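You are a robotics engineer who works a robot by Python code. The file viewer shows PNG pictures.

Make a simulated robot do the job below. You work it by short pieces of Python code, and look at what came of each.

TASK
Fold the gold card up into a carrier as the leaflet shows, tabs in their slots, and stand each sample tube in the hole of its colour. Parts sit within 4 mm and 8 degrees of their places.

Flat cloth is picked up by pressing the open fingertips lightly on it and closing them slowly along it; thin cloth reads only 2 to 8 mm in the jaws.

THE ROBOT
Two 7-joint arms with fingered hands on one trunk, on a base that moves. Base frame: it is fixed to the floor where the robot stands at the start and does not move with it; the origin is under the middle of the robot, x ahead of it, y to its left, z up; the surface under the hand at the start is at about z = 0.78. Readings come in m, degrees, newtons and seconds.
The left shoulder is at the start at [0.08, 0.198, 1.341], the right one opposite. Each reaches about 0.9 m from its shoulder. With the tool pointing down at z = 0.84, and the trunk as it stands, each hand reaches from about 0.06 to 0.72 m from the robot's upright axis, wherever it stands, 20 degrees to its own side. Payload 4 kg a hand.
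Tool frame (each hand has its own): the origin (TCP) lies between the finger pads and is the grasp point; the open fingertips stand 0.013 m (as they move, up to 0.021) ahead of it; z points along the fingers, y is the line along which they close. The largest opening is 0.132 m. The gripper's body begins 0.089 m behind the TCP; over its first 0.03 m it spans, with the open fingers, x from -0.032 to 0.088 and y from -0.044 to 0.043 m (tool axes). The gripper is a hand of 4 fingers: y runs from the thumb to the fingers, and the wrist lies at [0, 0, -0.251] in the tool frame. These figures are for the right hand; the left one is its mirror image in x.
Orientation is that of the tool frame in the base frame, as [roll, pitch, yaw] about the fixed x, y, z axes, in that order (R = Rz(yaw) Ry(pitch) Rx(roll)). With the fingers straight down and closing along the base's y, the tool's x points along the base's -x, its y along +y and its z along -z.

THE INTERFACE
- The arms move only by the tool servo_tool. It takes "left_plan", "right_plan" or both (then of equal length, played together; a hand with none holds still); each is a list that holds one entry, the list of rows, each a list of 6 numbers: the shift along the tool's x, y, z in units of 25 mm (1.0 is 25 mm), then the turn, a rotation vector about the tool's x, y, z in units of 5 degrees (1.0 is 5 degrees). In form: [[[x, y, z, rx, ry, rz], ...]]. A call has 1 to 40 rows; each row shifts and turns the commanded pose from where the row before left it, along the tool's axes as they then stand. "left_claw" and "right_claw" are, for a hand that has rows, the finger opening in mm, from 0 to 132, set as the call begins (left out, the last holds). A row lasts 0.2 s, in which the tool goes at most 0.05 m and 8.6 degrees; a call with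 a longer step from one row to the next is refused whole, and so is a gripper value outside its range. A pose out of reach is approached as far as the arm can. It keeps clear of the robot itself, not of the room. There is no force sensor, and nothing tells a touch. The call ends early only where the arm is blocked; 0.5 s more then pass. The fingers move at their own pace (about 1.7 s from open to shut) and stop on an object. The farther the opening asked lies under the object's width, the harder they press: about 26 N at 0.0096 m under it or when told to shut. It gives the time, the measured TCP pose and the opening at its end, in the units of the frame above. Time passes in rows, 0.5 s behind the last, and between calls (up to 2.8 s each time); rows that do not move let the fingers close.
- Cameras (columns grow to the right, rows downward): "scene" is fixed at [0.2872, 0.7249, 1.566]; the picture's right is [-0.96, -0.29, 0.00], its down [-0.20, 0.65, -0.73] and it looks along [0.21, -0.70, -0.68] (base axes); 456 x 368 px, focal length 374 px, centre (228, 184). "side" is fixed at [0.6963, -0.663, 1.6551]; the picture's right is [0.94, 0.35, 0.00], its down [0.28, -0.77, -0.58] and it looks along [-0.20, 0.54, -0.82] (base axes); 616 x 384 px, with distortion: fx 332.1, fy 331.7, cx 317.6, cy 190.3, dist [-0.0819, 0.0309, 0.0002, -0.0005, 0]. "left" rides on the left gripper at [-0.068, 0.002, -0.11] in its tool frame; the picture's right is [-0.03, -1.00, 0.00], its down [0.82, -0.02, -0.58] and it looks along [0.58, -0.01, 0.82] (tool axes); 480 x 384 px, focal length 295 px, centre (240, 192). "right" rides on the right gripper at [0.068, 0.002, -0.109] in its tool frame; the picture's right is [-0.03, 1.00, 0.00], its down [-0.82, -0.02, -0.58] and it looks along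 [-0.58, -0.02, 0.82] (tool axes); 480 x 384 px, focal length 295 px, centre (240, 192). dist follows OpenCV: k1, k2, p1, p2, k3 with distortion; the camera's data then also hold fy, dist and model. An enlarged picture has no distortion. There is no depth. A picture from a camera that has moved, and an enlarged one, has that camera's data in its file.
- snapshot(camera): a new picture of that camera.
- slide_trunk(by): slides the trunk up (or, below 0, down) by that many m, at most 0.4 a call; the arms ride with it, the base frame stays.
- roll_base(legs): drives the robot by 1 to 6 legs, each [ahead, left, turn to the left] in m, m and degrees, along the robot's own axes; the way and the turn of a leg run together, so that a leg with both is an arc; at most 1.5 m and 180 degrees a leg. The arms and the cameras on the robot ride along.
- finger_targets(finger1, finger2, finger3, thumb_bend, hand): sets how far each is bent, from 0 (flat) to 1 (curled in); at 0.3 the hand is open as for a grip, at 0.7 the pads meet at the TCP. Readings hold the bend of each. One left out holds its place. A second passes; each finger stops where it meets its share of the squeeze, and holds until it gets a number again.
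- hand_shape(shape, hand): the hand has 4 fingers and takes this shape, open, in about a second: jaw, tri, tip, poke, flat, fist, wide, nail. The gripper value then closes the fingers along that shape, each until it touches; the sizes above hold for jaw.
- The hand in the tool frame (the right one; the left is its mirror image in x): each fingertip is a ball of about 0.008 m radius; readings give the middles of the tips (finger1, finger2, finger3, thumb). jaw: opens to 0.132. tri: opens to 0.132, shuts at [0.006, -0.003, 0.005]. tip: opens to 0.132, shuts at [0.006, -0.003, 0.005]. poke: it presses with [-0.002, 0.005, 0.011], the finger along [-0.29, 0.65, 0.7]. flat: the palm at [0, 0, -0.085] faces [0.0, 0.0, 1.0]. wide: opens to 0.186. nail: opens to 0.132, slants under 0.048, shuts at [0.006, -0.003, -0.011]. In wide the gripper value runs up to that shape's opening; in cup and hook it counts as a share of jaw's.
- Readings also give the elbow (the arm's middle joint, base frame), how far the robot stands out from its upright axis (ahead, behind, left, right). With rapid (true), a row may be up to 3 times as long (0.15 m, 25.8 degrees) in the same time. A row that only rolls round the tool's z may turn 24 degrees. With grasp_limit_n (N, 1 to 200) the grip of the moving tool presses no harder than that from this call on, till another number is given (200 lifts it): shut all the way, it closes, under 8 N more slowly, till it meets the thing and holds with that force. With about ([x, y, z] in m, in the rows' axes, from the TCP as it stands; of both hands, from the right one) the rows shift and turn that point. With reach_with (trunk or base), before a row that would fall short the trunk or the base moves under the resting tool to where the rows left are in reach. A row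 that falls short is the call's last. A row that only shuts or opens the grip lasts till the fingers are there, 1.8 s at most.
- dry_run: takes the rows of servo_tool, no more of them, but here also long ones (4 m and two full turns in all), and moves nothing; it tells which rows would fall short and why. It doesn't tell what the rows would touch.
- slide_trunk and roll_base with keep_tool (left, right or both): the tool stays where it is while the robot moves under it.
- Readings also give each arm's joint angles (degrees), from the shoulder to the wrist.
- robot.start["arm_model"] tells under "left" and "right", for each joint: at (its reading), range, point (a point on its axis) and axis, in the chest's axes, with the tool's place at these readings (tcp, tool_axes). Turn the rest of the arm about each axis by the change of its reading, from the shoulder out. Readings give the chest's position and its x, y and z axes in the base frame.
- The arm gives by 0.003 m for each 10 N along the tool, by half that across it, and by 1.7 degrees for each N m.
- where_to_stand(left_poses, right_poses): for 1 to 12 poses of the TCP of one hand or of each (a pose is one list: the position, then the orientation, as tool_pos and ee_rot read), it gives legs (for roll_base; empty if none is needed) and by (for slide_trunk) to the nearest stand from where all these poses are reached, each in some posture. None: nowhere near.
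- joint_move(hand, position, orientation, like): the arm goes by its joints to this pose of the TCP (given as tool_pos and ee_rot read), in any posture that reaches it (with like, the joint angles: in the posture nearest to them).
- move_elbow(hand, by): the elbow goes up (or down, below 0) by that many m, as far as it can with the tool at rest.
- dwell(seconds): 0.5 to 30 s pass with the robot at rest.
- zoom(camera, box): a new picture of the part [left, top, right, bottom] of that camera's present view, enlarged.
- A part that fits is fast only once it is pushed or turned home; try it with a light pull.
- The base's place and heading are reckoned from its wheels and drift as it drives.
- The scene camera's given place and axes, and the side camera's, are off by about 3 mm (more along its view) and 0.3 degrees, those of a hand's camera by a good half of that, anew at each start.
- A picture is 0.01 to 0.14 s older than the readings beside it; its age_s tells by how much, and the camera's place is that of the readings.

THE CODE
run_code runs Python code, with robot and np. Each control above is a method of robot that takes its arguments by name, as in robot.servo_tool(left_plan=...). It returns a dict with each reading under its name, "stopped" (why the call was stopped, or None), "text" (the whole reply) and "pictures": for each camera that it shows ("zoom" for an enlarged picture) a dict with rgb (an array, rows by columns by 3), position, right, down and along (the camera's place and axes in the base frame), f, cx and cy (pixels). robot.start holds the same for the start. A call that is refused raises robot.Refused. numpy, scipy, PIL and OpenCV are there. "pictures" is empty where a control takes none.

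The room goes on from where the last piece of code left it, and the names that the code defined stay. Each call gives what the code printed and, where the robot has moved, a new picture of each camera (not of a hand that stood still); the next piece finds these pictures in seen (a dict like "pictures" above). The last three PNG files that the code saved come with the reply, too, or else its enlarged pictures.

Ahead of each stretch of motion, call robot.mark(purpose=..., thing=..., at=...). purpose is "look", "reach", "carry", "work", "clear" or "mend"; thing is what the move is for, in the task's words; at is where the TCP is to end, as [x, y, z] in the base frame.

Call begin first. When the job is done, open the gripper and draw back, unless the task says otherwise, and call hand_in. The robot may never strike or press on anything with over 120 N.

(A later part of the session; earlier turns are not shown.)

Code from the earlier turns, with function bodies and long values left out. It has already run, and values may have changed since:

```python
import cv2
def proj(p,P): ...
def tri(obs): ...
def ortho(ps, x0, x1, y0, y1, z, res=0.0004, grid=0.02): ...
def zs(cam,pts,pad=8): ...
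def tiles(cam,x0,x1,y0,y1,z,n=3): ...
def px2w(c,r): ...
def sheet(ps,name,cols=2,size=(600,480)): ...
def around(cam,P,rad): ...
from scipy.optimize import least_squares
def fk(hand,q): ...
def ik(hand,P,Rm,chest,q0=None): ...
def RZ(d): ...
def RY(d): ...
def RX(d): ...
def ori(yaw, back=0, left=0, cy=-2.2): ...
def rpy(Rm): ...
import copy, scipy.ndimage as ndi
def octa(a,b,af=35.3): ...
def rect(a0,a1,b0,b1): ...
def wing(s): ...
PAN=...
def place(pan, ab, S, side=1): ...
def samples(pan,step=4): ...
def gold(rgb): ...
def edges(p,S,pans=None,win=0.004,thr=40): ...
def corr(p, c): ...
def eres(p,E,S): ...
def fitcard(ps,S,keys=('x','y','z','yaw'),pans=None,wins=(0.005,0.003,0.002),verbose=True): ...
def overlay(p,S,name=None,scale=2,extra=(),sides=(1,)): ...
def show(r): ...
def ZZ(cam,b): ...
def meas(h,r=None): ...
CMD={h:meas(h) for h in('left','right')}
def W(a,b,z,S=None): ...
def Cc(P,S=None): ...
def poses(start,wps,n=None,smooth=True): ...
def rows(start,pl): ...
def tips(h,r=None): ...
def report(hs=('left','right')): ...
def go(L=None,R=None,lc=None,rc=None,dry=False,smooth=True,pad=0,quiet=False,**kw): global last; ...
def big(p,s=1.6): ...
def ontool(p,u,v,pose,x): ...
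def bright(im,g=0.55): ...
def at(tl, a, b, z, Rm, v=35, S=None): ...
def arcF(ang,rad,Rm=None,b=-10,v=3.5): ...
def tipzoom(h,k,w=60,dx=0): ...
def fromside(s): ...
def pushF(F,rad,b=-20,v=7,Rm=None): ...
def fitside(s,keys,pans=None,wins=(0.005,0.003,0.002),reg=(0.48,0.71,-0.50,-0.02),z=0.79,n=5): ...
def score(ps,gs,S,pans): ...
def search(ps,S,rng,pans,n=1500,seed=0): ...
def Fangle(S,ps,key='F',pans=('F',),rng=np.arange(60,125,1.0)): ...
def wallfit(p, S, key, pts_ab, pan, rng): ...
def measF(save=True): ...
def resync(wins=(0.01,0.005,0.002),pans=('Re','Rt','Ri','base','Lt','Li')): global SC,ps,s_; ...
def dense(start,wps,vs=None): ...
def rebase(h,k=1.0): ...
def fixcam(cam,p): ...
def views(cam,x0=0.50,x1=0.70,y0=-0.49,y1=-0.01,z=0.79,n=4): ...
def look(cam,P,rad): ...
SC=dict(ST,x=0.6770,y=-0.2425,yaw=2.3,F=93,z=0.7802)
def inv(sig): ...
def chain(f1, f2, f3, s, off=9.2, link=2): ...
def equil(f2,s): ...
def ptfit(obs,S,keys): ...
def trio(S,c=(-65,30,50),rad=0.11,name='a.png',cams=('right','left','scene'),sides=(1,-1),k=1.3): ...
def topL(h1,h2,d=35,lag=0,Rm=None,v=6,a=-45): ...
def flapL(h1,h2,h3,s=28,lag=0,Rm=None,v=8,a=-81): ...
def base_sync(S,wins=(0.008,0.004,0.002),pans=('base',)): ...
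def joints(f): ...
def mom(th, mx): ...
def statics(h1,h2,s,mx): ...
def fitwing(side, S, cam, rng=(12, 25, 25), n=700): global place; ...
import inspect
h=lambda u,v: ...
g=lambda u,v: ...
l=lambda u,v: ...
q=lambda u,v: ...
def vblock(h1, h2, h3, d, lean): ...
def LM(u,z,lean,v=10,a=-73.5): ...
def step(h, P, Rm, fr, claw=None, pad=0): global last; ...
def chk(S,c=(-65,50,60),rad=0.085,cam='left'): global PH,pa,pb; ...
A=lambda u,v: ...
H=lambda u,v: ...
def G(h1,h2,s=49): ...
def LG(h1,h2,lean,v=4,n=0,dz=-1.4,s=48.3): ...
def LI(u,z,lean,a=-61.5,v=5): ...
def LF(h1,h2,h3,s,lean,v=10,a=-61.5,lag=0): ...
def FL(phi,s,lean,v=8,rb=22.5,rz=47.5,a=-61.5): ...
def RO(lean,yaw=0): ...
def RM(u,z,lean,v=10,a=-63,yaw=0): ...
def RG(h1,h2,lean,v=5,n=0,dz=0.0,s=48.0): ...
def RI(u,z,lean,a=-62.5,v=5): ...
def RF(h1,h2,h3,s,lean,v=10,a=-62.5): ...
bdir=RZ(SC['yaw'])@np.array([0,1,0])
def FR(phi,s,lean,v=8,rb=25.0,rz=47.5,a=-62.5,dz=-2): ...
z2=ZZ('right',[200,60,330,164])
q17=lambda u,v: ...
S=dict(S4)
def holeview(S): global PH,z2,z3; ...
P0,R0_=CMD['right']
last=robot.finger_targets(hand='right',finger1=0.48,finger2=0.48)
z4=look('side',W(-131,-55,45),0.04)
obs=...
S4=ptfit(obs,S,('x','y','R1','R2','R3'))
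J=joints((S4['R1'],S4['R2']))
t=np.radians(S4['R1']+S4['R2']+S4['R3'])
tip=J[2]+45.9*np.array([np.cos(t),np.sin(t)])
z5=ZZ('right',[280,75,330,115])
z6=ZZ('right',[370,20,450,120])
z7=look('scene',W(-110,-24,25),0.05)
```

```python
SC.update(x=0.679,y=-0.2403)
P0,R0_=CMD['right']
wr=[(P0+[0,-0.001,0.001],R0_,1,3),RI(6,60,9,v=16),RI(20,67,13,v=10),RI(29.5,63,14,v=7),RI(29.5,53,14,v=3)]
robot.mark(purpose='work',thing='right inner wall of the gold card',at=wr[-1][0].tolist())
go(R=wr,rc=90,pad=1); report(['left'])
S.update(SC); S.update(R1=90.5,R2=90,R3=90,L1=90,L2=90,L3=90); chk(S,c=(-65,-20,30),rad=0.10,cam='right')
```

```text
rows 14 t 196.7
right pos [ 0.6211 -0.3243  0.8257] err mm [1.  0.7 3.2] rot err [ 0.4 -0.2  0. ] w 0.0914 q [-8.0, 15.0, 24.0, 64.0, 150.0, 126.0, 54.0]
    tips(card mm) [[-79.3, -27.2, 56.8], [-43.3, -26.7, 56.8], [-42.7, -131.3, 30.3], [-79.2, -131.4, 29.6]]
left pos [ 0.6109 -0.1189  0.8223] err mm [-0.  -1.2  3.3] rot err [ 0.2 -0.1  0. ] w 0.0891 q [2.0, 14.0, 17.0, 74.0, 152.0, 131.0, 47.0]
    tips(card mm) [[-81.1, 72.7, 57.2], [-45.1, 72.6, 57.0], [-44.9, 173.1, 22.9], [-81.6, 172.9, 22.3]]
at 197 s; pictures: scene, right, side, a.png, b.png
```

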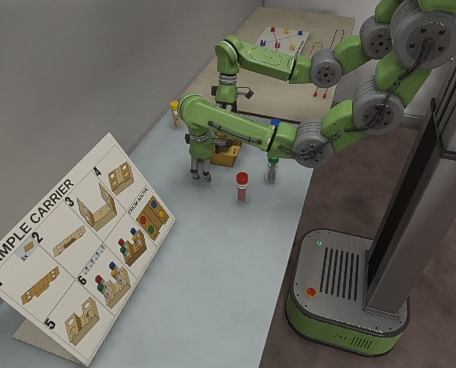

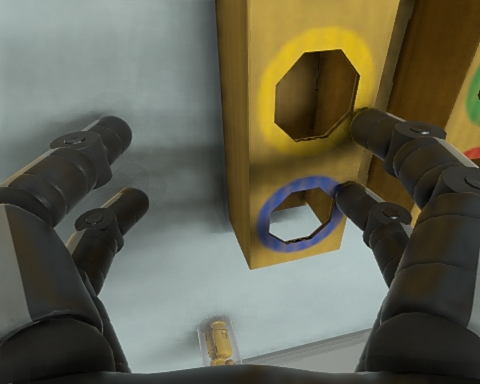

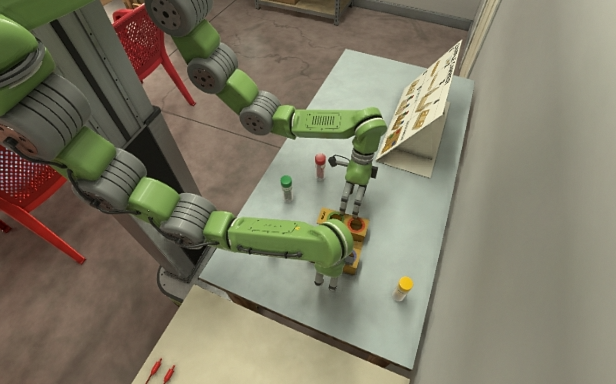

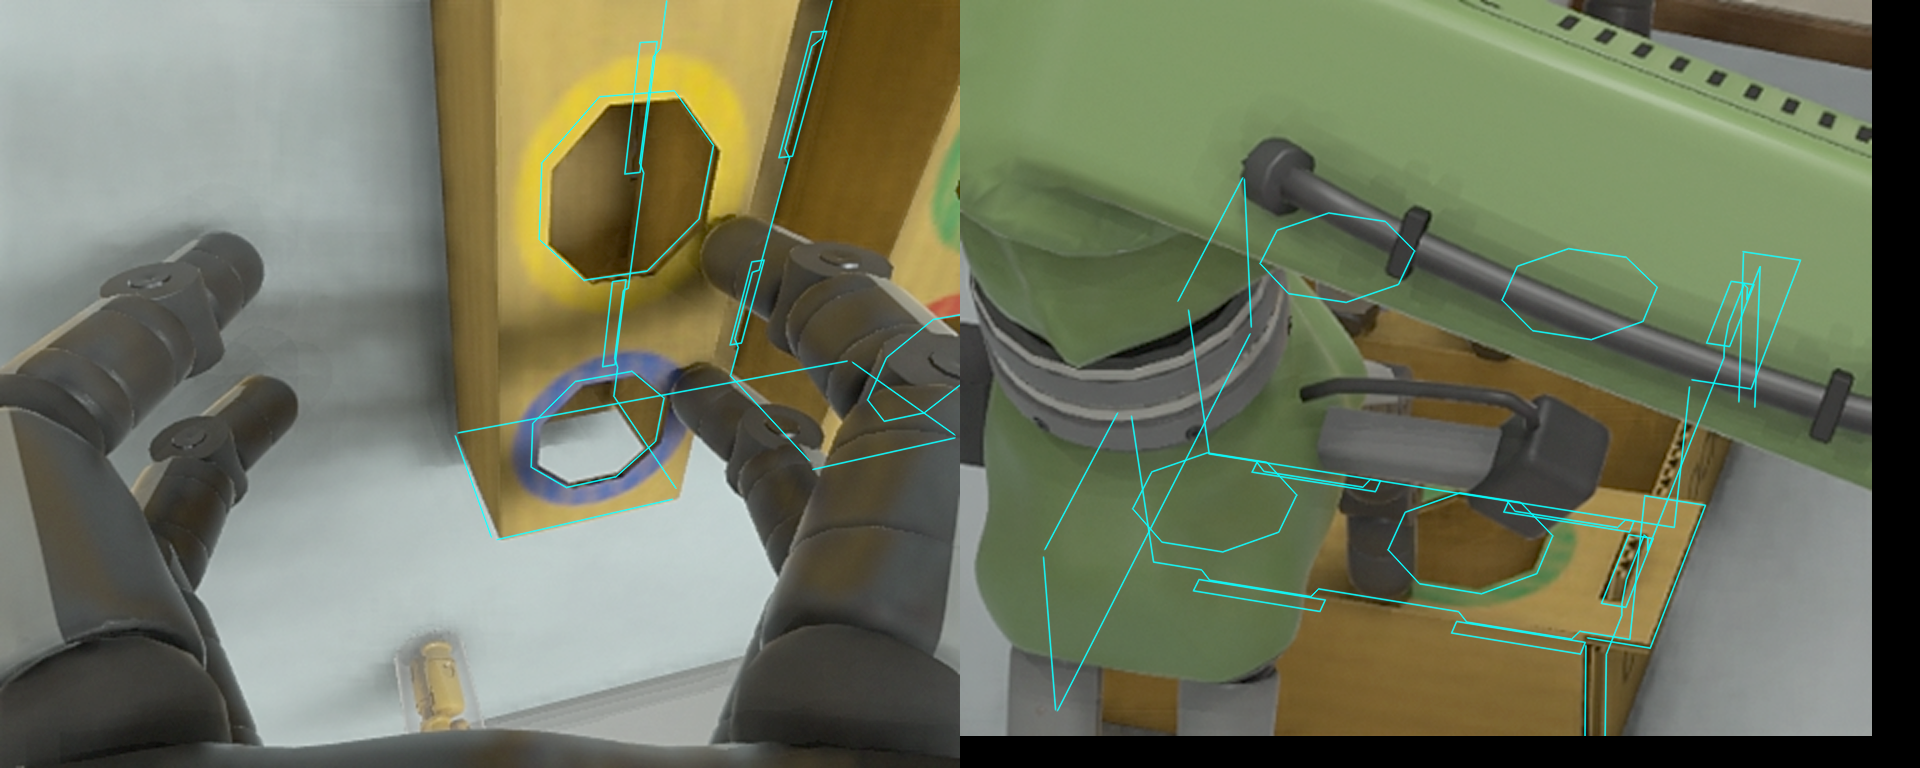

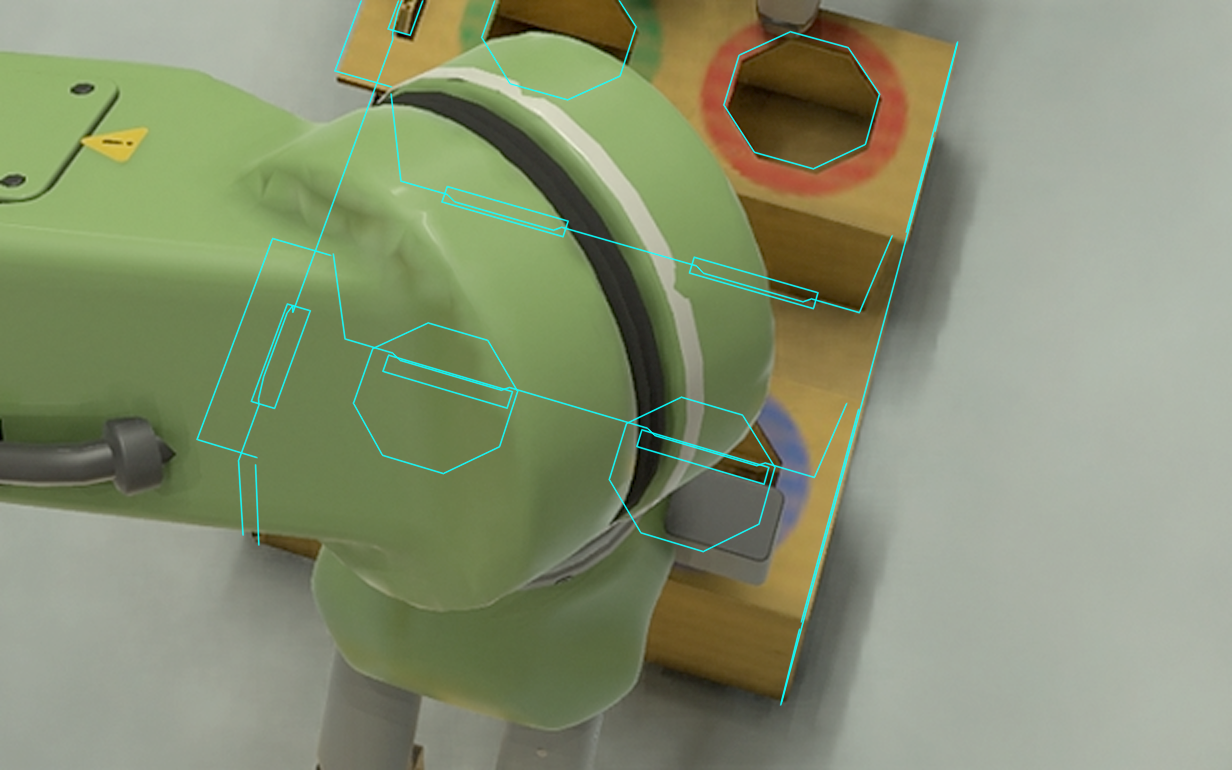

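```python
T0={'red':(0.475,-0.030),'green':(0.410,-0.147),'blue':(0.441,-0.325),'yellow':(0.807,-0.332)}
def tubeov(p,xy,scale=1,top=0.875,r=0.0165,rb=0.0153,capz=0.856,bot=0.779,tilt=None):
    im=cv2.resize(p['rgb'],None,fx=scale,fy=scale,interpolation=cv2.INTER_CUBIC); th=np.linspace(0,2*np.pi,49)
    for z,rr in((top,r),(capz,r),(bot,rb)):
        P=np.c_[xy[0]+rr*np.cos(th),xy[1]+rr*np.sin(th),np.full(49,z)]
        cv2.polylines(im,[((proj(p,P)*scale-0.5)*16).astype(np.int32)],False,(255,0,255),1,cv2.LINE_AA,4)
    return im
TP={}
for cam in('side','scene'):
    for k,xy in T0.items(): TP[cam,k]=look(cam,np.array([*xy,0.83]),0.06)
sheet([tubeov(TP['side',k],T0[k],1.5) for k in T0],'a.png',2)
sheet([tubeov(TP['scene',k],T0[k],1.5) for k in T0],'b.png',2)
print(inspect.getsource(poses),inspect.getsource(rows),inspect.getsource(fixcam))
```

```text
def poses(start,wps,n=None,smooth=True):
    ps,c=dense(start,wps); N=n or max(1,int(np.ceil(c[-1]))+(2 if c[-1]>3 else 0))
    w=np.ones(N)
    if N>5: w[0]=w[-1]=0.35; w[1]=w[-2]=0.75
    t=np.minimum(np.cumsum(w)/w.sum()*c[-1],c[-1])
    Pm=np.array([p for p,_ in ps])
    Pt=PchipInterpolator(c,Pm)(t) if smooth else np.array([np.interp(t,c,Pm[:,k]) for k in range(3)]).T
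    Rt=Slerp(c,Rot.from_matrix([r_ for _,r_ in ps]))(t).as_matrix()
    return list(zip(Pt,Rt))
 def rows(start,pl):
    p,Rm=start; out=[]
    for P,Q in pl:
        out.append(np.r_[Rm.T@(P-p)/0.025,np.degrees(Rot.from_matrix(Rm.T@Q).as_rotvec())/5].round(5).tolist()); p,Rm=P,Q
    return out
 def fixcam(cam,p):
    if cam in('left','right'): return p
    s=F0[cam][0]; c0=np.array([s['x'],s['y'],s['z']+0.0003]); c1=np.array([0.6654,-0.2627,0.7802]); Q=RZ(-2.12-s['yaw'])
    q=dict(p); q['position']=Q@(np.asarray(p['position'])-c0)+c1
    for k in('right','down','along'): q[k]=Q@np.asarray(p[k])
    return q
at 197 s; pictures: a.png, b.png
```

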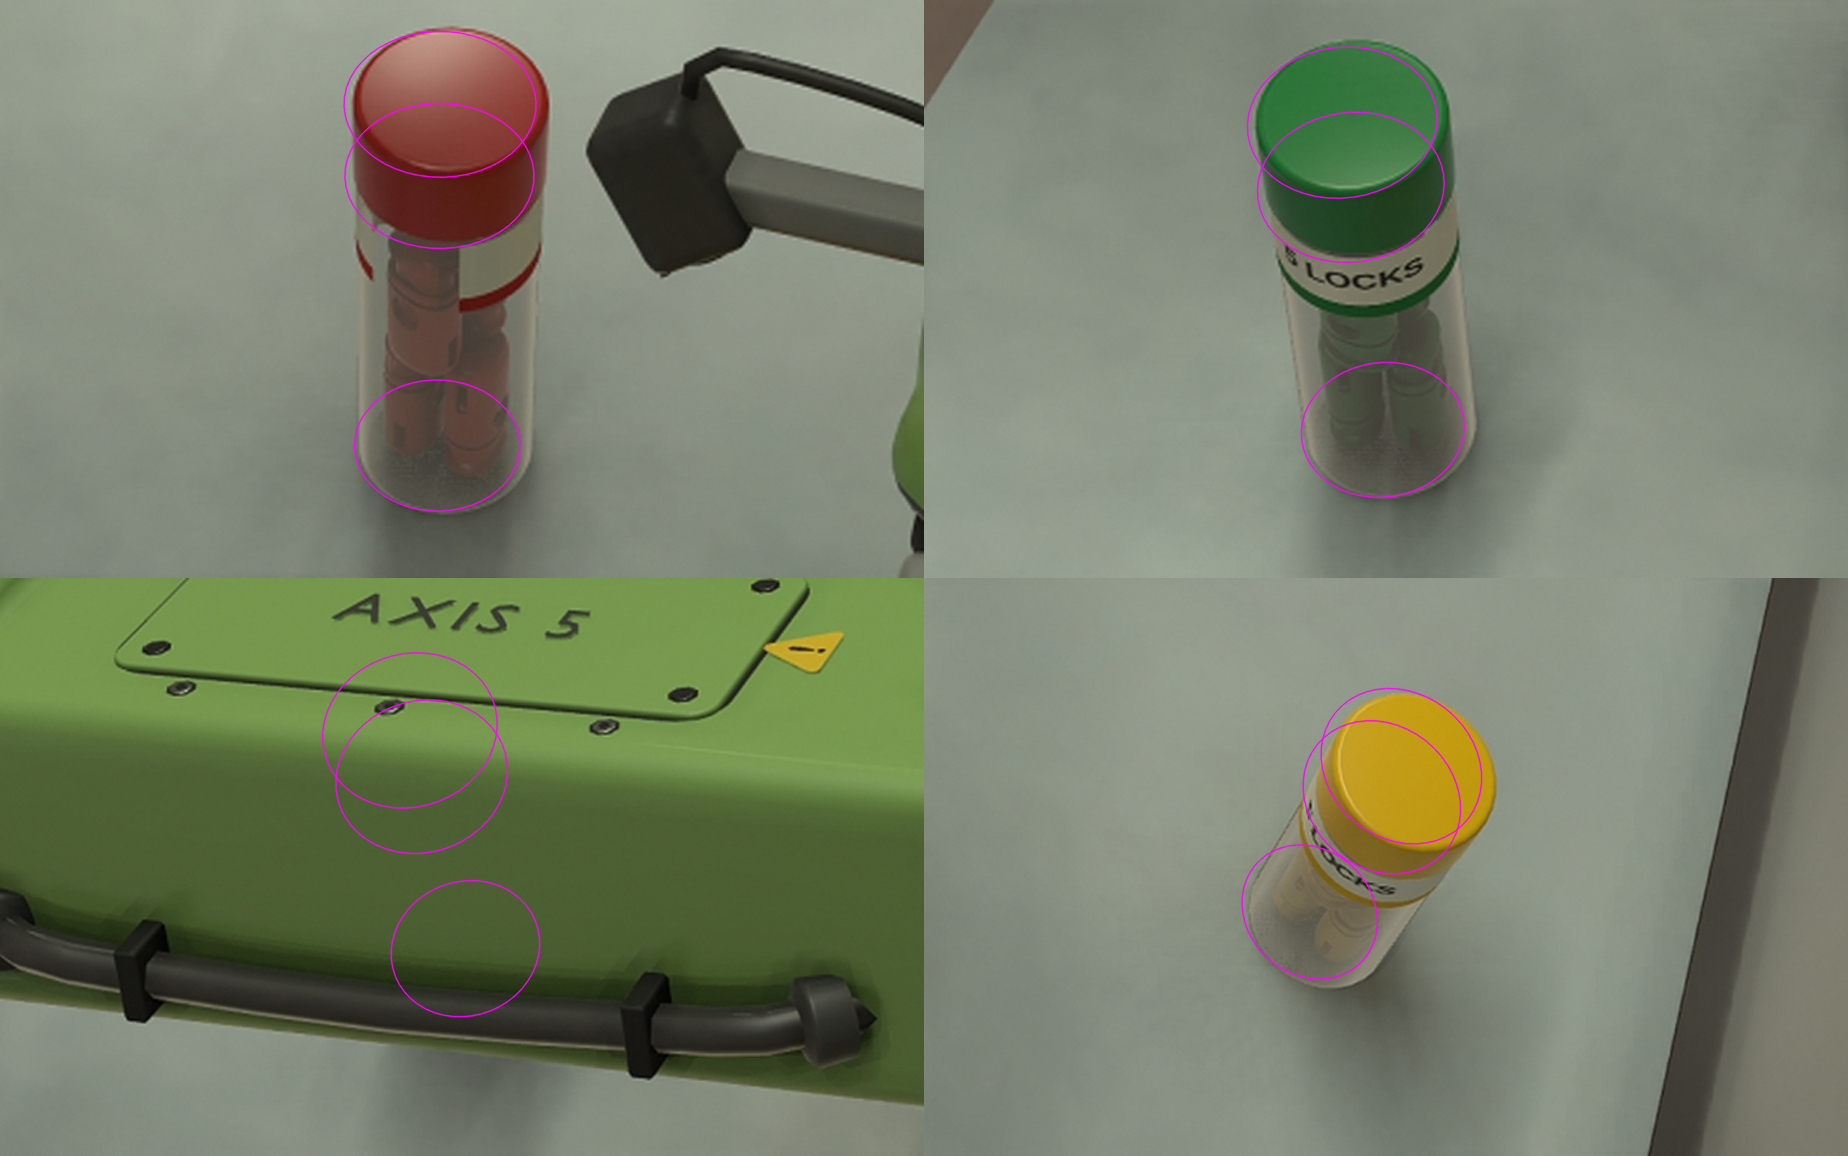

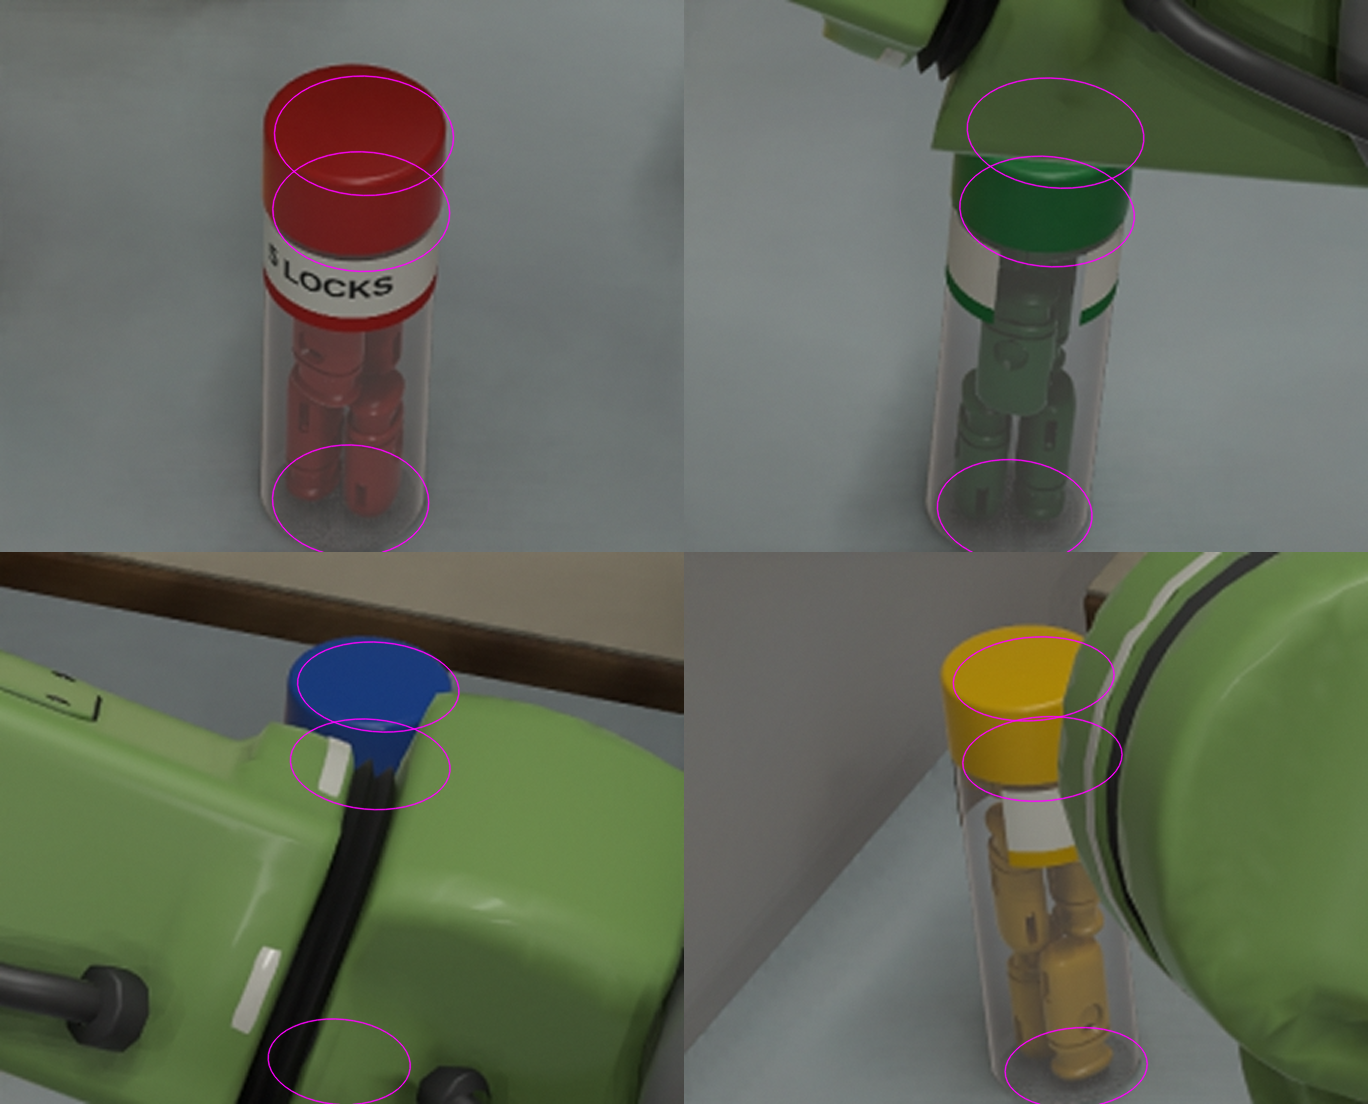

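```python
HUE={'red':(0,8),'green':(66,16),'blue':(111,12),'yellow':(22,7)}
def capmask(p,k,smin=120):
    hsv=cv2.cvtColor(p['rgb'],cv2.COLOR_RGB2HSV).astype(int); h0,w=HUE[k]; dh=np.minimum(abs(hsv[...,0]-h0),180-abs(hsv[...,0]-h0))
    m=((dh<=w)&(hsv[...,1]>smin)&(hsv[...,2]>25)).astype(np.uint8); return cv2.morphologyEx(m,cv2.MORPH_OPEN,np.ones((3,3),np.uint8))
def cappts(c,top,r=0.0168,hc=0.0183,ax=np.array([0,0,1.])):
    th=np.linspace(0,2*np.pi,73)[:-1]; e1=np.cross(ax,[0,1,0.]); e1/=np.linalg.norm(e1); e2=np.cross(ax,e1); C=np.array([c[0],c[1],top]); ring=np.outer(np.cos(th),e1)+np.outer(np.sin(th),e2)
    return np.vstack([C+ring*(r-0.0012),C+ring*r-ax*0.0012,C+ring*r-ax*hc])
DIRS=np.array([[np.cos(t),np.sin(t)] for t in np.linspace(0,2*np.pi,25)[:-1]])
def capsup(p,k,xy,top,smin=120):
    m=capmask(p,k,smin); hull=cv2.convexHull(proj(p,cappts(xy,top+0.003,0.0205,0.0245)).astype(np.float32)); roi=np.zeros_like(m); cv2.fillConvexPoly(roi,hull.astype(np.int32),1)
    m=m*roi; n,lab,st,_=cv2.connectedComponentsWithStats(m); m=lab==1+np.argmax(st[1:,4]); v,u=np.nonzero(m); return (np.c_[u+.5,v+.5]@DIRS.T).max(0)+0.5
def capfit(ps,k,xy,top=0.876,free=('x','y','top'),r=0.0168,hc=0.0183,smin=120):
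    sups=[capsup(p,k,xy,top,smin) for p in ps]; base=dict(x=xy[0],y=xy[1],top=top,r=r,hc=hc)
    def f(x):
        d=dict(base); [d.__setitem__(kk,base[kk]+v/1000) for kk,v in zip(free,x)]; P=cappts((d['x'],d['y']),d['top'],d['r'],d['hc'])
        return np.concatenate([((proj(p,P)@DIRS.T).max(0)-s)*((P[0]-p['position'])@p['along'])/p['f']*1000 for p,s in zip(ps,sups)])
    rr=least_squares(f,np.zeros(len(free)),loss='cauchy',f_scale=0.3); d=dict(base); [d.__setitem__(kk,base[kk]+v/1000) for kk,v in zip(free,rr.x)]
    print(k,{kk:round(float(d[kk]),4) for kk in free},'med',np.median(abs(rr.fun)).round(2),'max',abs(rr.fun).max().round(1)); return d
d=capfit([TP['side','red'],TP['scene','red']],'red',(0.4765,-0.030),free=('x','y','top','r','hc'))
TT={'red':(d['x'],d['y'])}; TOP=d['top']
for k,cams in(('green',['side']),('yellow',['side']),('blue',['scene'])):
    e=capfit([TP[c,k] for c in cams],k,(T0[k][0]+0.002,T0[k][1]),TOP,free=('x','y'),r=d['r'],hc=d['hc']); TT[k]=(e['x'],e['y'])
CR,CH=d['r'],d['hc']
def dry_pose(h,P,Rm):
    pl=poses(CMD[h],[(CMD[h][0]+[0,0,0.12],CMD[h][1],45),(np.array(P)+[0,0,0.07],Rm,45),(np.array(P),Rm,30)])
    return robot.dry_run(**{h+'_plan':[rows(CMD[h],pl)]})['text'].split('\n')[0]
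for back in (5,10,15,20,25): print(back,dry_pose('right',(*TT['yellow'],0.87),ori(0,back,0,cy=SC['yaw'])))
```

```text
red {'x': 0.477, 'y': -0.0304, 'top': 0.8782, 'r': 0.0165, 'hc': 0.0192} med 0.08 max 3.1
green {'x': 0.4118, 'y': -0.1464} med 0.3 max 3.3
yellow {'x': 0.8095, 'y': -0.3331} med 0.16 max 0.6
blue {'x': 0.4424, 'y': -0.3232} med 0.7 max 8.4
5 right hand would fall short: row 8, 9, 10, 11, 12 (row 8: the arm is stretched; short by 0.013 m and 1.0 degrees; no clear posture reaches the last pose from here; it does with the base 0.1 m ahead and 0.0 to the left; it does with the tool turned by [1.0, -30.0, 0.0] degrees about the base axes; with reach_with the robot looks for a place from which the rows are in reach)
10 right hand would fall short: row 11, 12 (row 11: the arm is stretched; short by 0.027 m and 0.0 degrees; the last pose is in reach with the trunk moved by -0.05 m; with reach_with the robot looks for a place from which the rows are in reach)
15 every row is in reach
20 every row is in reach
25 every row is in reach
at 197 s; pictures: scene, side
```

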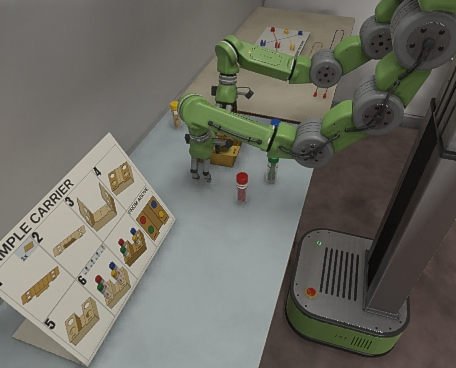

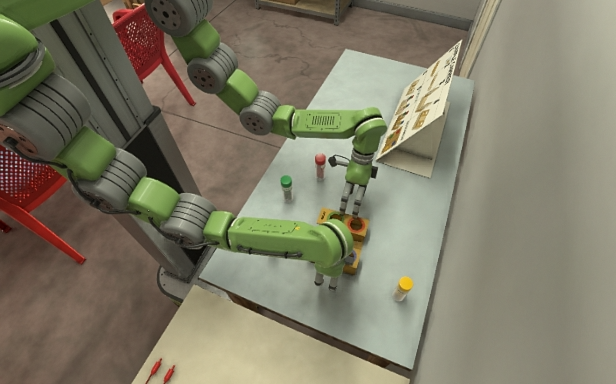

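```python
CY=SC['yaw']; OL=ori(180,0,0,cy=CY); OR=ori(0,0,0,cy=CY)
def P3(xy,z): return np.array([xy[0],xy[1],z])
PL0,RL0=CMD['left']; PR0,RR0=CMD['right']
wl=[(PL0+[0,0,0.02],RL0,12),(np.array([0.575,-0.10,0.905]),ori(180,0,10,cy=CY),35),(P3(TT['red'],0.925),OL,35)]
wr=[(PR0+[0,0,0.02],RR0,12),(np.array([0.575,-0.325,0.905]),ori(0,0,-7,cy=CY),35),(P3(TT['blue'],0.925),OR,35)]
go(L=wl,R=wr,dry=True)
robot.mark(purpose='reach',thing='red and blue sample tubes',at=wl[-1][0].tolist())
go(L=wl,R=wr,lc=50,rc=50)
S=dict(SC); S.update(R1=90,R2=90,R3=90,L1=90,L2=90,L3=90,F=90)
pa=look('scene',W(-65,0,30),0.11); pb=look('side',W(-65,0,30),0.11)
sheet([bright(overlay(pa,S,None,1.9,sides=(-1,)),0.7),bright(overlay(pb,S,None,1.8,sides=(-1,)),0.7)],'a.png',2)
sheet([bright(cv2.resize(pa['rgb'],None,fx=1.9,fy=1.9,interpolation=cv2.INTER_CUBIC),0.6),bright(cv2.resize(pb['rgb'],None,fx=1.8,fy=1.8,interpolation=cv2.INTER_CUBIC),0.6)],'b.png',2)
PL=robot.snapshot(camera='left')['pictures']['left']; PR=robot.snapshot(camera='right')['pictures']['right']
sheet([tubeov(PL,TT['red'],2,TOP,capz=TOP-CH,rb=0.0163),tubeov(PR,TT['blue'],2,TOP,capz=TOP-CH,rb=0.0163)],'c.png',2)
```

```text
10 every row is in reach
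left fingertips at the last pose, as now bent (base frame): [[0.462, -0.086, 0.922], [0.498, -0.085, 0.922], [0.493, 0.021, 0.923], [0.456, 0.02, 0.923]]
right fingertips at the last pose, as now bent (base frame): [[0.422, -0.269, 0.92], [0.457, -0.267, 0.92], [0.462, -0.375, 0.92], [0.426, -0.376, 0.92]]
rows 10 t 199.3
left pos [ 0.4779 -0.0334  0.927 ] err mm [ 0.9 -3.   2. ] rot err [0.5 0.4 0.1] w 0.0497 q [4.0, -33.0, 77.0, 74.0, 104.0, 165.0, 14.0]
    tips(card mm) [[-209.3, 181.9, 144.5], [-174.3, 183.3, 144.7], [-173.4, 247.1, 145.2], [-211.5, 248.4, 144.6]]
right pos [ 0.4429 -0.3215  0.9268] err mm [0.5 1.7 1.8] rot err [-0.1 -0.4 -0.2] w 0.0494 q [-24.0, -35.0, 76.0, 78.0, 105.0, 165.0, 36.0]
    tips(card mm) [[-256.9, -37.6, 144.3], [-220.6, -38.7, 145.1], [-221.1, -103.5, 144.1], [-256.9, -104.5, 143.5]]
at 199 s; pictures: scene, right, left, side, c.png
```

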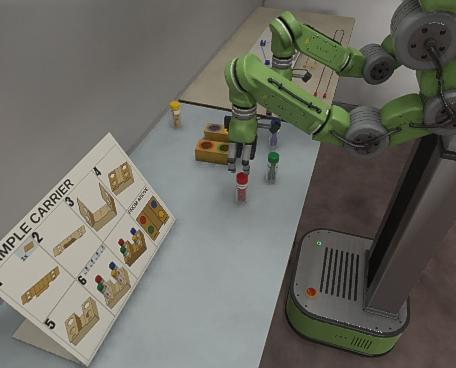

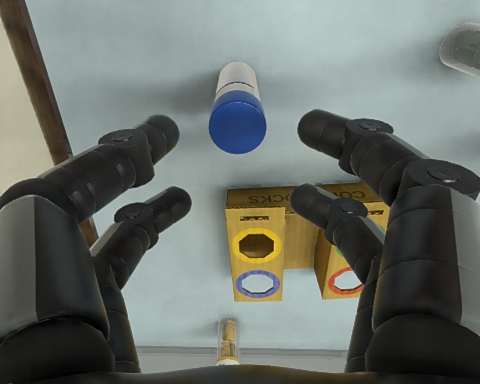

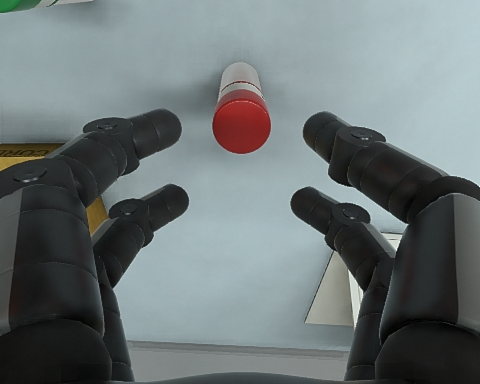

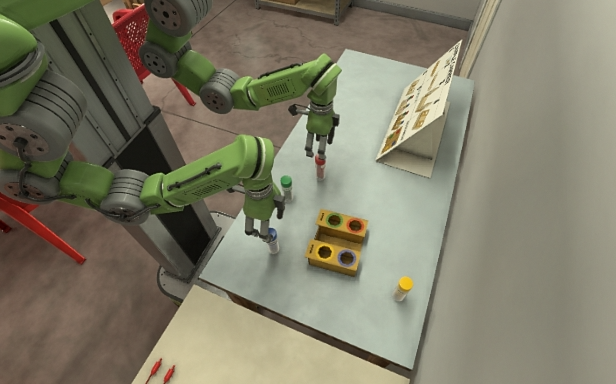

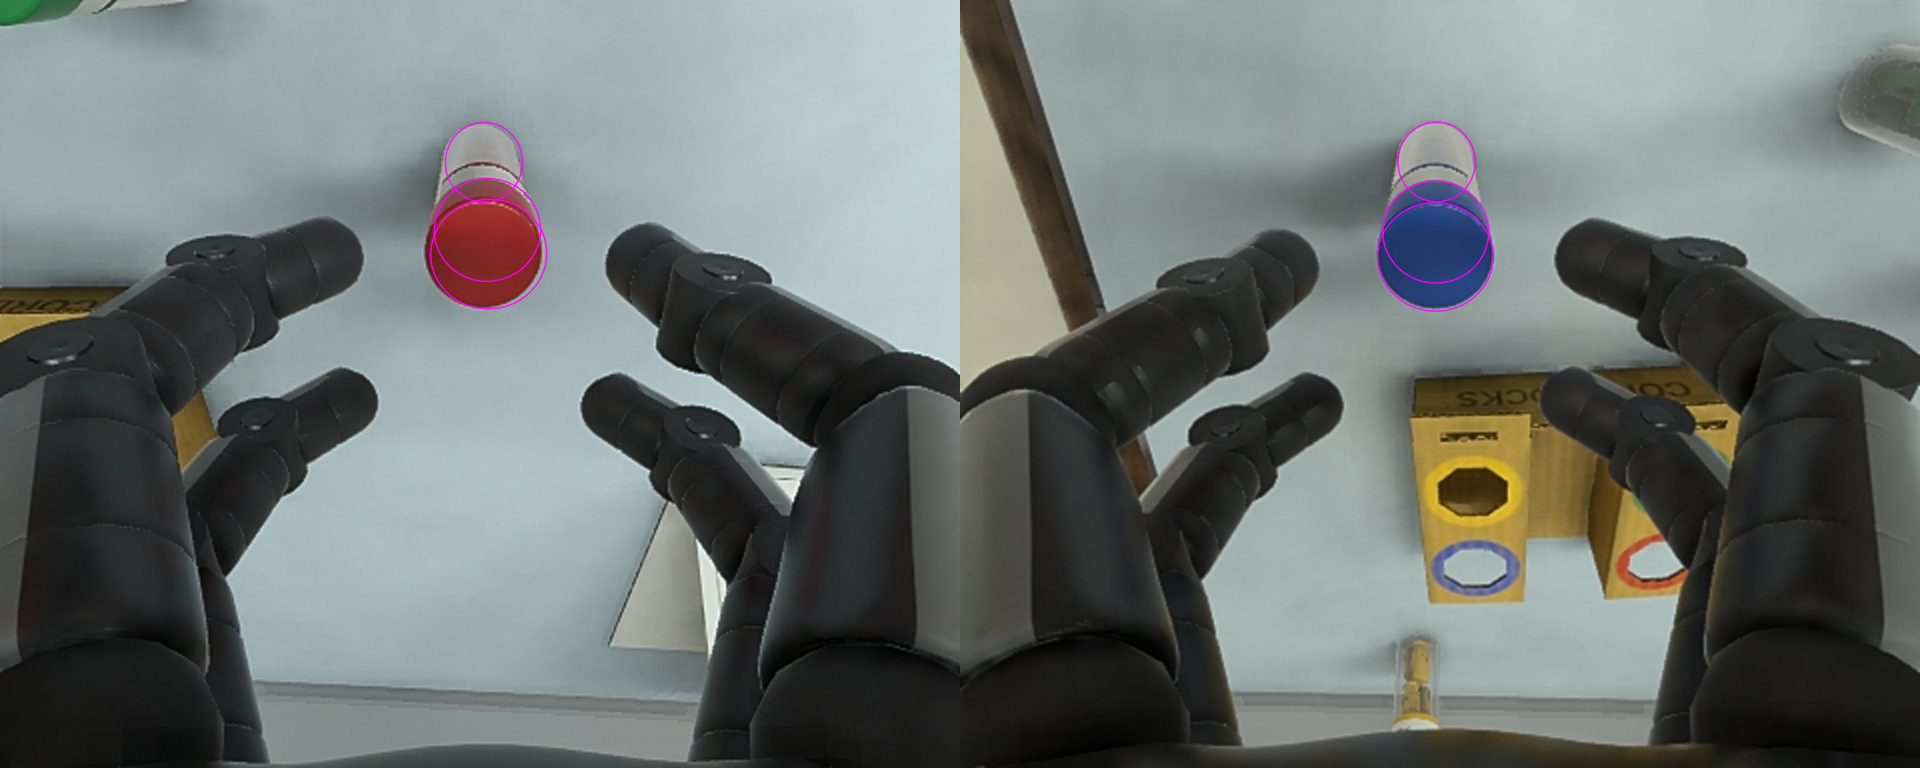

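View /workdir/runs/start0/a.png

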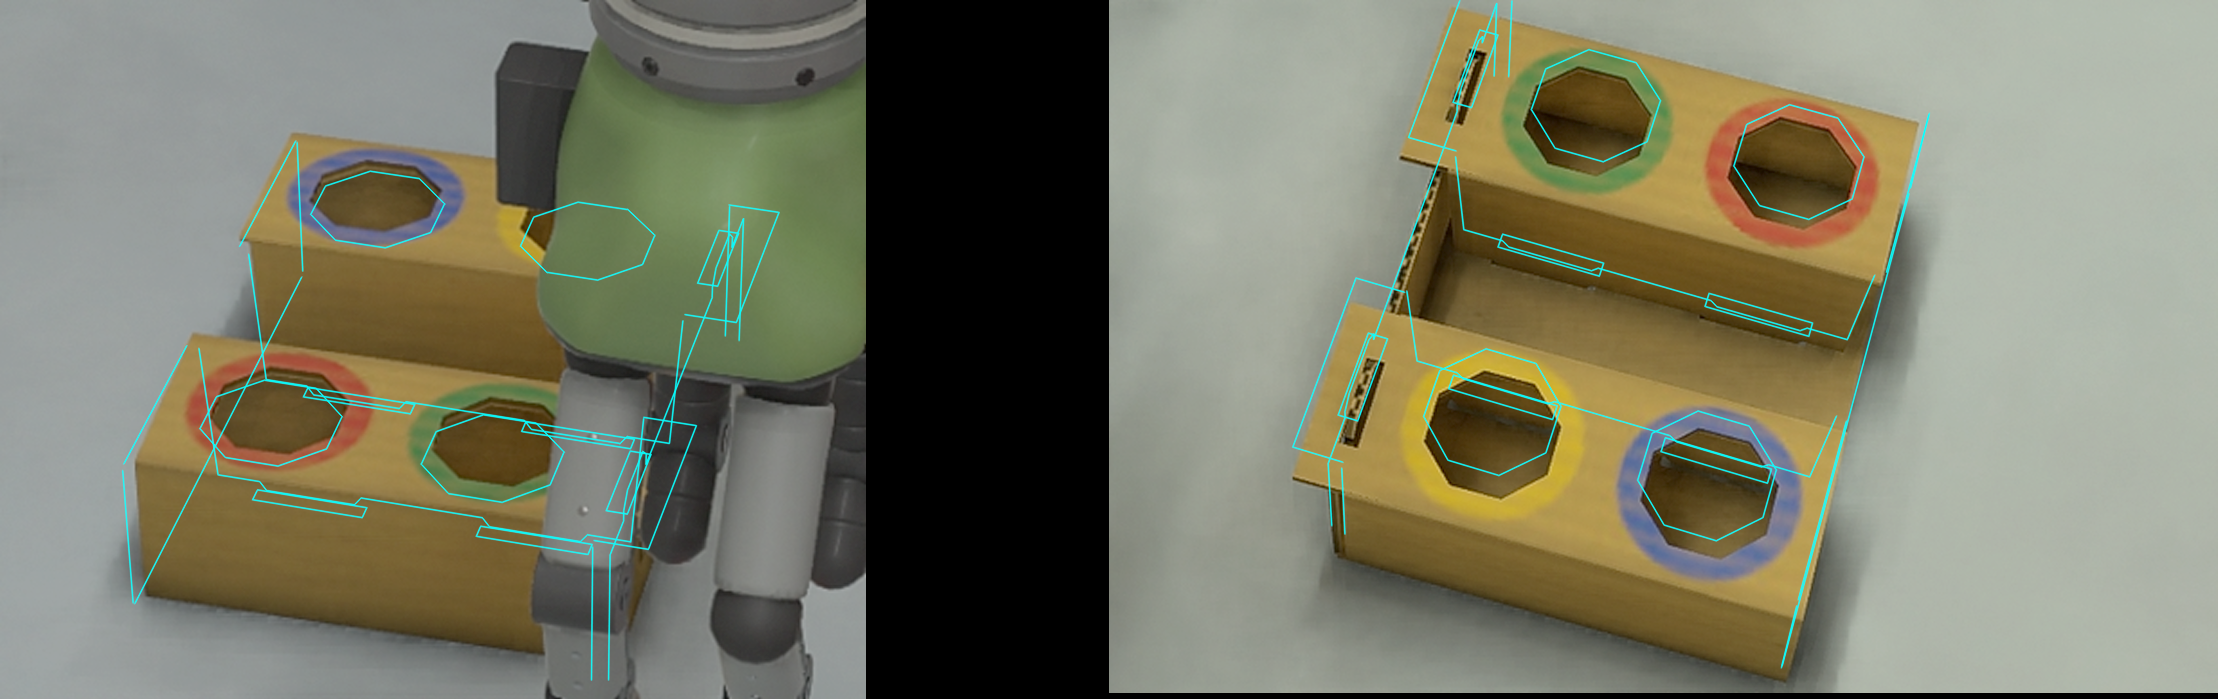

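View /workdir/runs/start0/b.png

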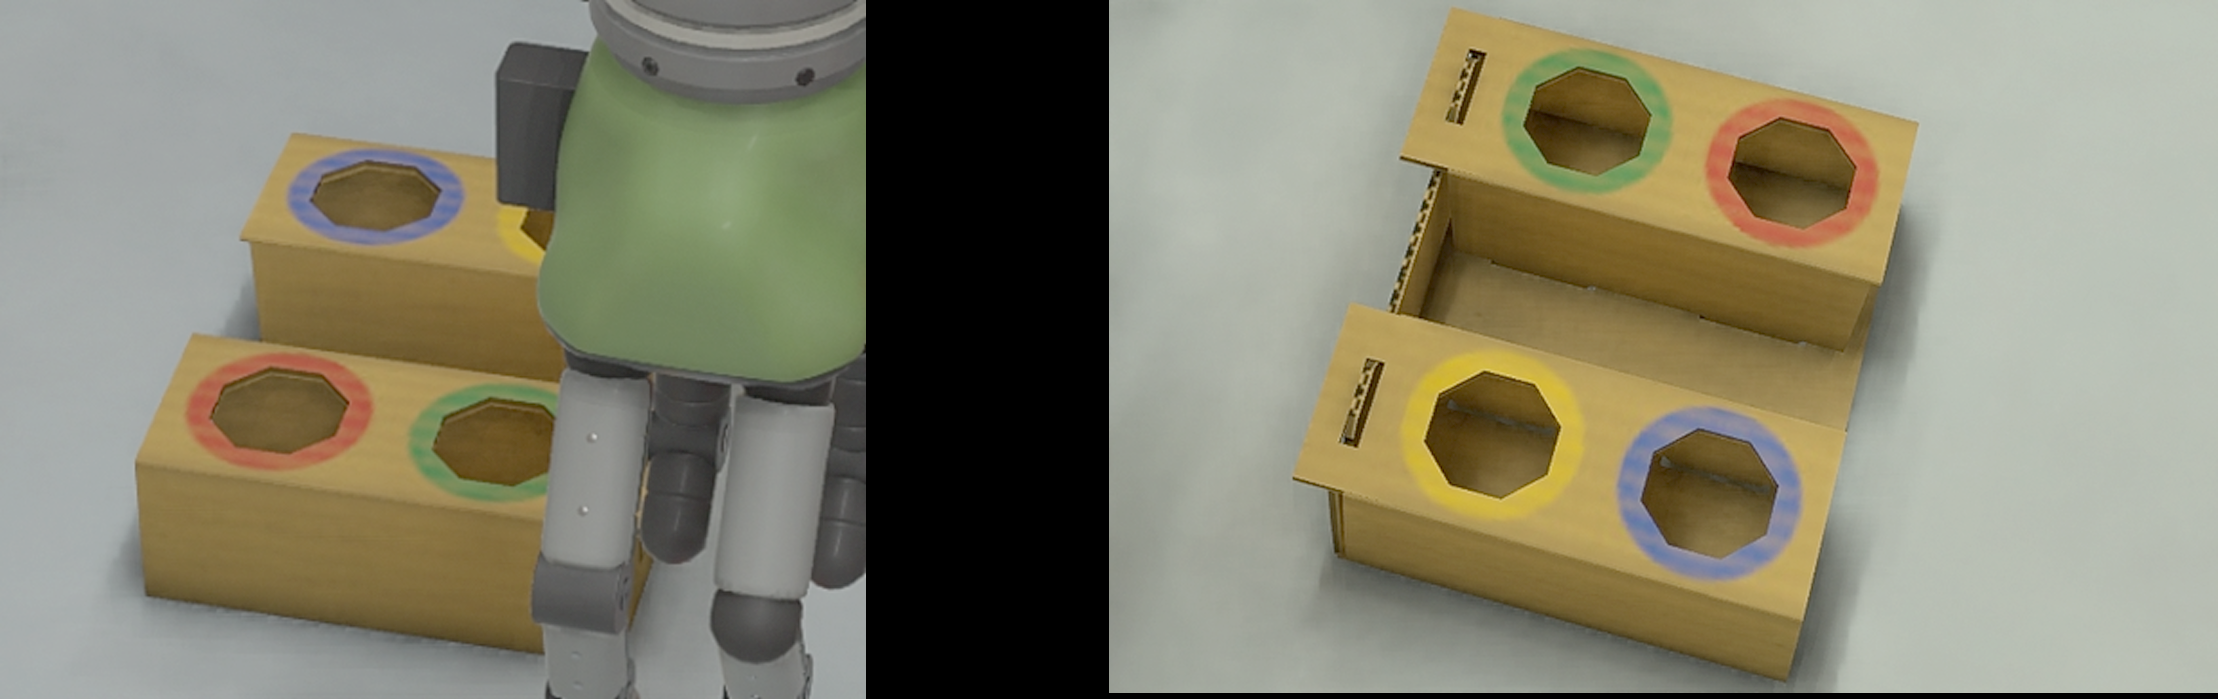

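```python
HAB={'red':(-32.5,51.5),'green':(-94,51.5),'blue':(-32.5,-51.5),'yellow':(-94,-51.5)}
obs=[(pb,'Lt',(0,124.1),-1,(1918-1109)/1.8,124/1.8),(pb,'Lt',(-143.1,124.1),-1,(1453-1109)/1.8,8/1.8),(pb,'Lt',(-143.1,178.6),-1,(1401-1109)/1.8,155/1.8),(pb,'Lt',(0,178.6),-1,(1882-1109)/1.8,280/1.8),
(pb,'Rt',(0,-178.6),-1,(1845-1109)/1.8,431/1.8),(pb,'Rt',(-143.1,-178.6),-1,(1351-1109)/1.8,304/1.8),(pb,'Rt',(-143.1,-124.1),-1,(1294-1109)/1.8,477/1.8),(pb,'Rt',(0,-124.1),-1,(1802-1109)/1.8,617/1.8),(pb,'Re',(0,-78.6),-1,(1788-1109)/1.8,683/1.8),(pb,'Re',(-128.5,-78.6),-1,(1345-1109)/1.8,558/1.8),(pb,'Li',(-6.3,221.7),-1,(1843-1109)/1.8,350/1.8),
(pa,'Le',(0,78.6),-1,146/1.9,595/1.9),(pa,'Lt',(0,124.1),-1,136/1.9,460/1.9),(pa,'Lt',(0,178.6),-1,193/1.9,335/1.9),(pa,'Rt',(0,-178.6),-1,241/1.9,237/1.9),(pa,'Rt',(0,-124.1),-1,293/1.9,133/1.9)]
S4=ptfit(obs,S,('x','y','yaw','L1','L2','L3','R1','R2')); S=dict(S4); SC.update(x=S['x'],y=S['y'],yaw=S['yaw'])
def octa(k,S):
    pan='Lt' if HAB[k][1]>0 else 'Rt'; L=PAN[pan][2 if HAB[k][0]>-50 else 3]; return place(pan,np.asarray(L)[:8],S,-1)
def holefit(p,k,S,win=2.5,show=None):
    # shift of the hole's top outline in its own plane, from the colour step ring -> hole
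    V=octa(k,S); c=V.mean(0); lab=cv2.cvtColor(p['rgb'],cv2.COLOR_RGB2LAB).astype(float); out=[]; sh=np.zeros(3)
    for it in range(3):
        A_=[];B_=[]
        for i in range(8):
            a_,b_=V[i]+sh,V[(i+1)%8]+sh; n=np.cross(b_-a_,[0,0,1]); n/=np.linalg.norm(n); n*=np.sign(n@(a_-c-sh))
            for f in(0.25,0.5,0.75):
                ts=np.linspace(win,-win,51)/1000; uv=proj(p,a_+(b_-a_)*f+ts[:,None]*n)
                if uv.min()<2 or uv[:,0].max()>lab.shape[1]-2 or uv[:,1].max()>lab.shape[0]-2: continue
                v=np.array([ndi.map_coordinates(lab[...,j],[uv[:,1]-.5,uv[:,0]-.5],order=1) for j in range(3)]).T
                dd=np.linalg.norm((v-v[:6].mean(0))*[0.6,1,1],axis=1); j=np.argmax(dd>0.5*np.percentile(dd,80))
                if dd.max()<12 or j<6: continue
                A_.append([n[0],n[1],1]); B_.append(ts[j]*1000+0.05)
        A_=np.array(A_);B_=np.array(B_); r=least_squares(lambda x:A_@x-B_,np.zeros(3),loss='cauchy',f_scale=0.3); sh=sh+np.r_[r.x[:2],0]/1000; win=max(1.8,win*0.7)
    print(k,'centre',(c+sh).round(4),'shift',(sh*1000).round(1)[:2],'grow',r.x[2].round(2),'n',len(B_),'med',np.median(abs(r.fun)).round(2)); return c+sh
HS={}
for k in HAB: HS[k]=holefit(look('side',octa(k,S).mean(0),0.035),k,S)
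for k in('red','blue'): holefit(look('scene',octa(k,S).mean(0),0.035),k,S)
zz=ZZ('right',[210,200,330,310])
for k in('yellow','blue'): holefit(zz,k,S)
zl=ZZ('left',[185,55,300,165]); zr=ZZ('right',[180,55,295,165])
e=capfit([zl],'red',TT['red'],TOP,free=('x','y'),r=CR,hc=CH); e=capfit([zr],'blue',TT['blue'],TOP,free=('x','y'),r=CR,hc=CH)
print(TT); sheet([bright(overlay(pb,S,None,1.6,sides=(-1,)),0.7),bright(overlay(zz,S,None,1.6,sides=(-1,)),0.7)],'a.png',2)
```

```text
{'x': 0.6793, 'y': -0.2439, 'yaw': 4.096, 'L1': 89.8319, 'L2': 88.6908, 'L3': 90.4688, 'R1': 89.4791, 'R2': 89.9592} res [ 0.5 -0.5 -0.7 -0.6 -0.5  0.3  0.2 -0.   0.4  0.8 -0.3 -0.4 -0.6 -0.4
  0.4 -0.2 -0.3 -0.2  0.   0.4 -0.1 -0.  -0.4  0.3 -0.2 -0.7 -0.2 -0.2
 -0.1 -0.1 -0.3 -0.2]
red centre [ 0.6436 -0.1948  0.8276] shift [ 0.3 -0.2] grow -0.01 n 24 med 0.02
green centre [ 0.5823 -0.1991  0.8276] shift [ 0.4 -0. ] grow -0.02 n 24 med 0.01
blue centre [ 0.651  -0.2979  0.8272] shift [0.4 0.1] grow 0.1 n 24 med 0.05
yellow centre [ 0.5896 -0.3022  0.8272] shift [0.3 0.2] grow 0.06 n 24 med 0.06
red centre [ 0.6437 -0.1952  0.8276] shift [ 0.5 -0.6] grow 0.11 n 24 med 0.06
blue centre [ 0.6513 -0.2991  0.8272] shift [ 0.7 -1. ] grow -0.2 n 24 med 0.12
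yellow centre [ 0.5891 -0.3033  0.8272] shift [-0.2 -0.9] grow -0.17 n 24 med 0.07
blue centre [ 0.6498 -0.2992  0.8272] shift [-0.9 -1.2] grow -0.16 n 24 med 0.08
red {'x': 0.4774, 'y': -0.0319} med 0.17 max 3.6
blue {'x': 0.4422, 'y': -0.3232} med 0.13 max 3.0
{'red': (np.float64(0.4769970740307502), np.float64(-0.030402599588579958)), 'green': (np.float64(0.4117793477220017), np.float64(-0.14636642110132417)), 'yellow': (np.float64(0.8095211538801518), np.float64(-0.333123980819456)), 'blue': (np.float64(0.4424119973360182), np.float64(-0.32315115000775274))}
at 199 s; pictures: a.png
```

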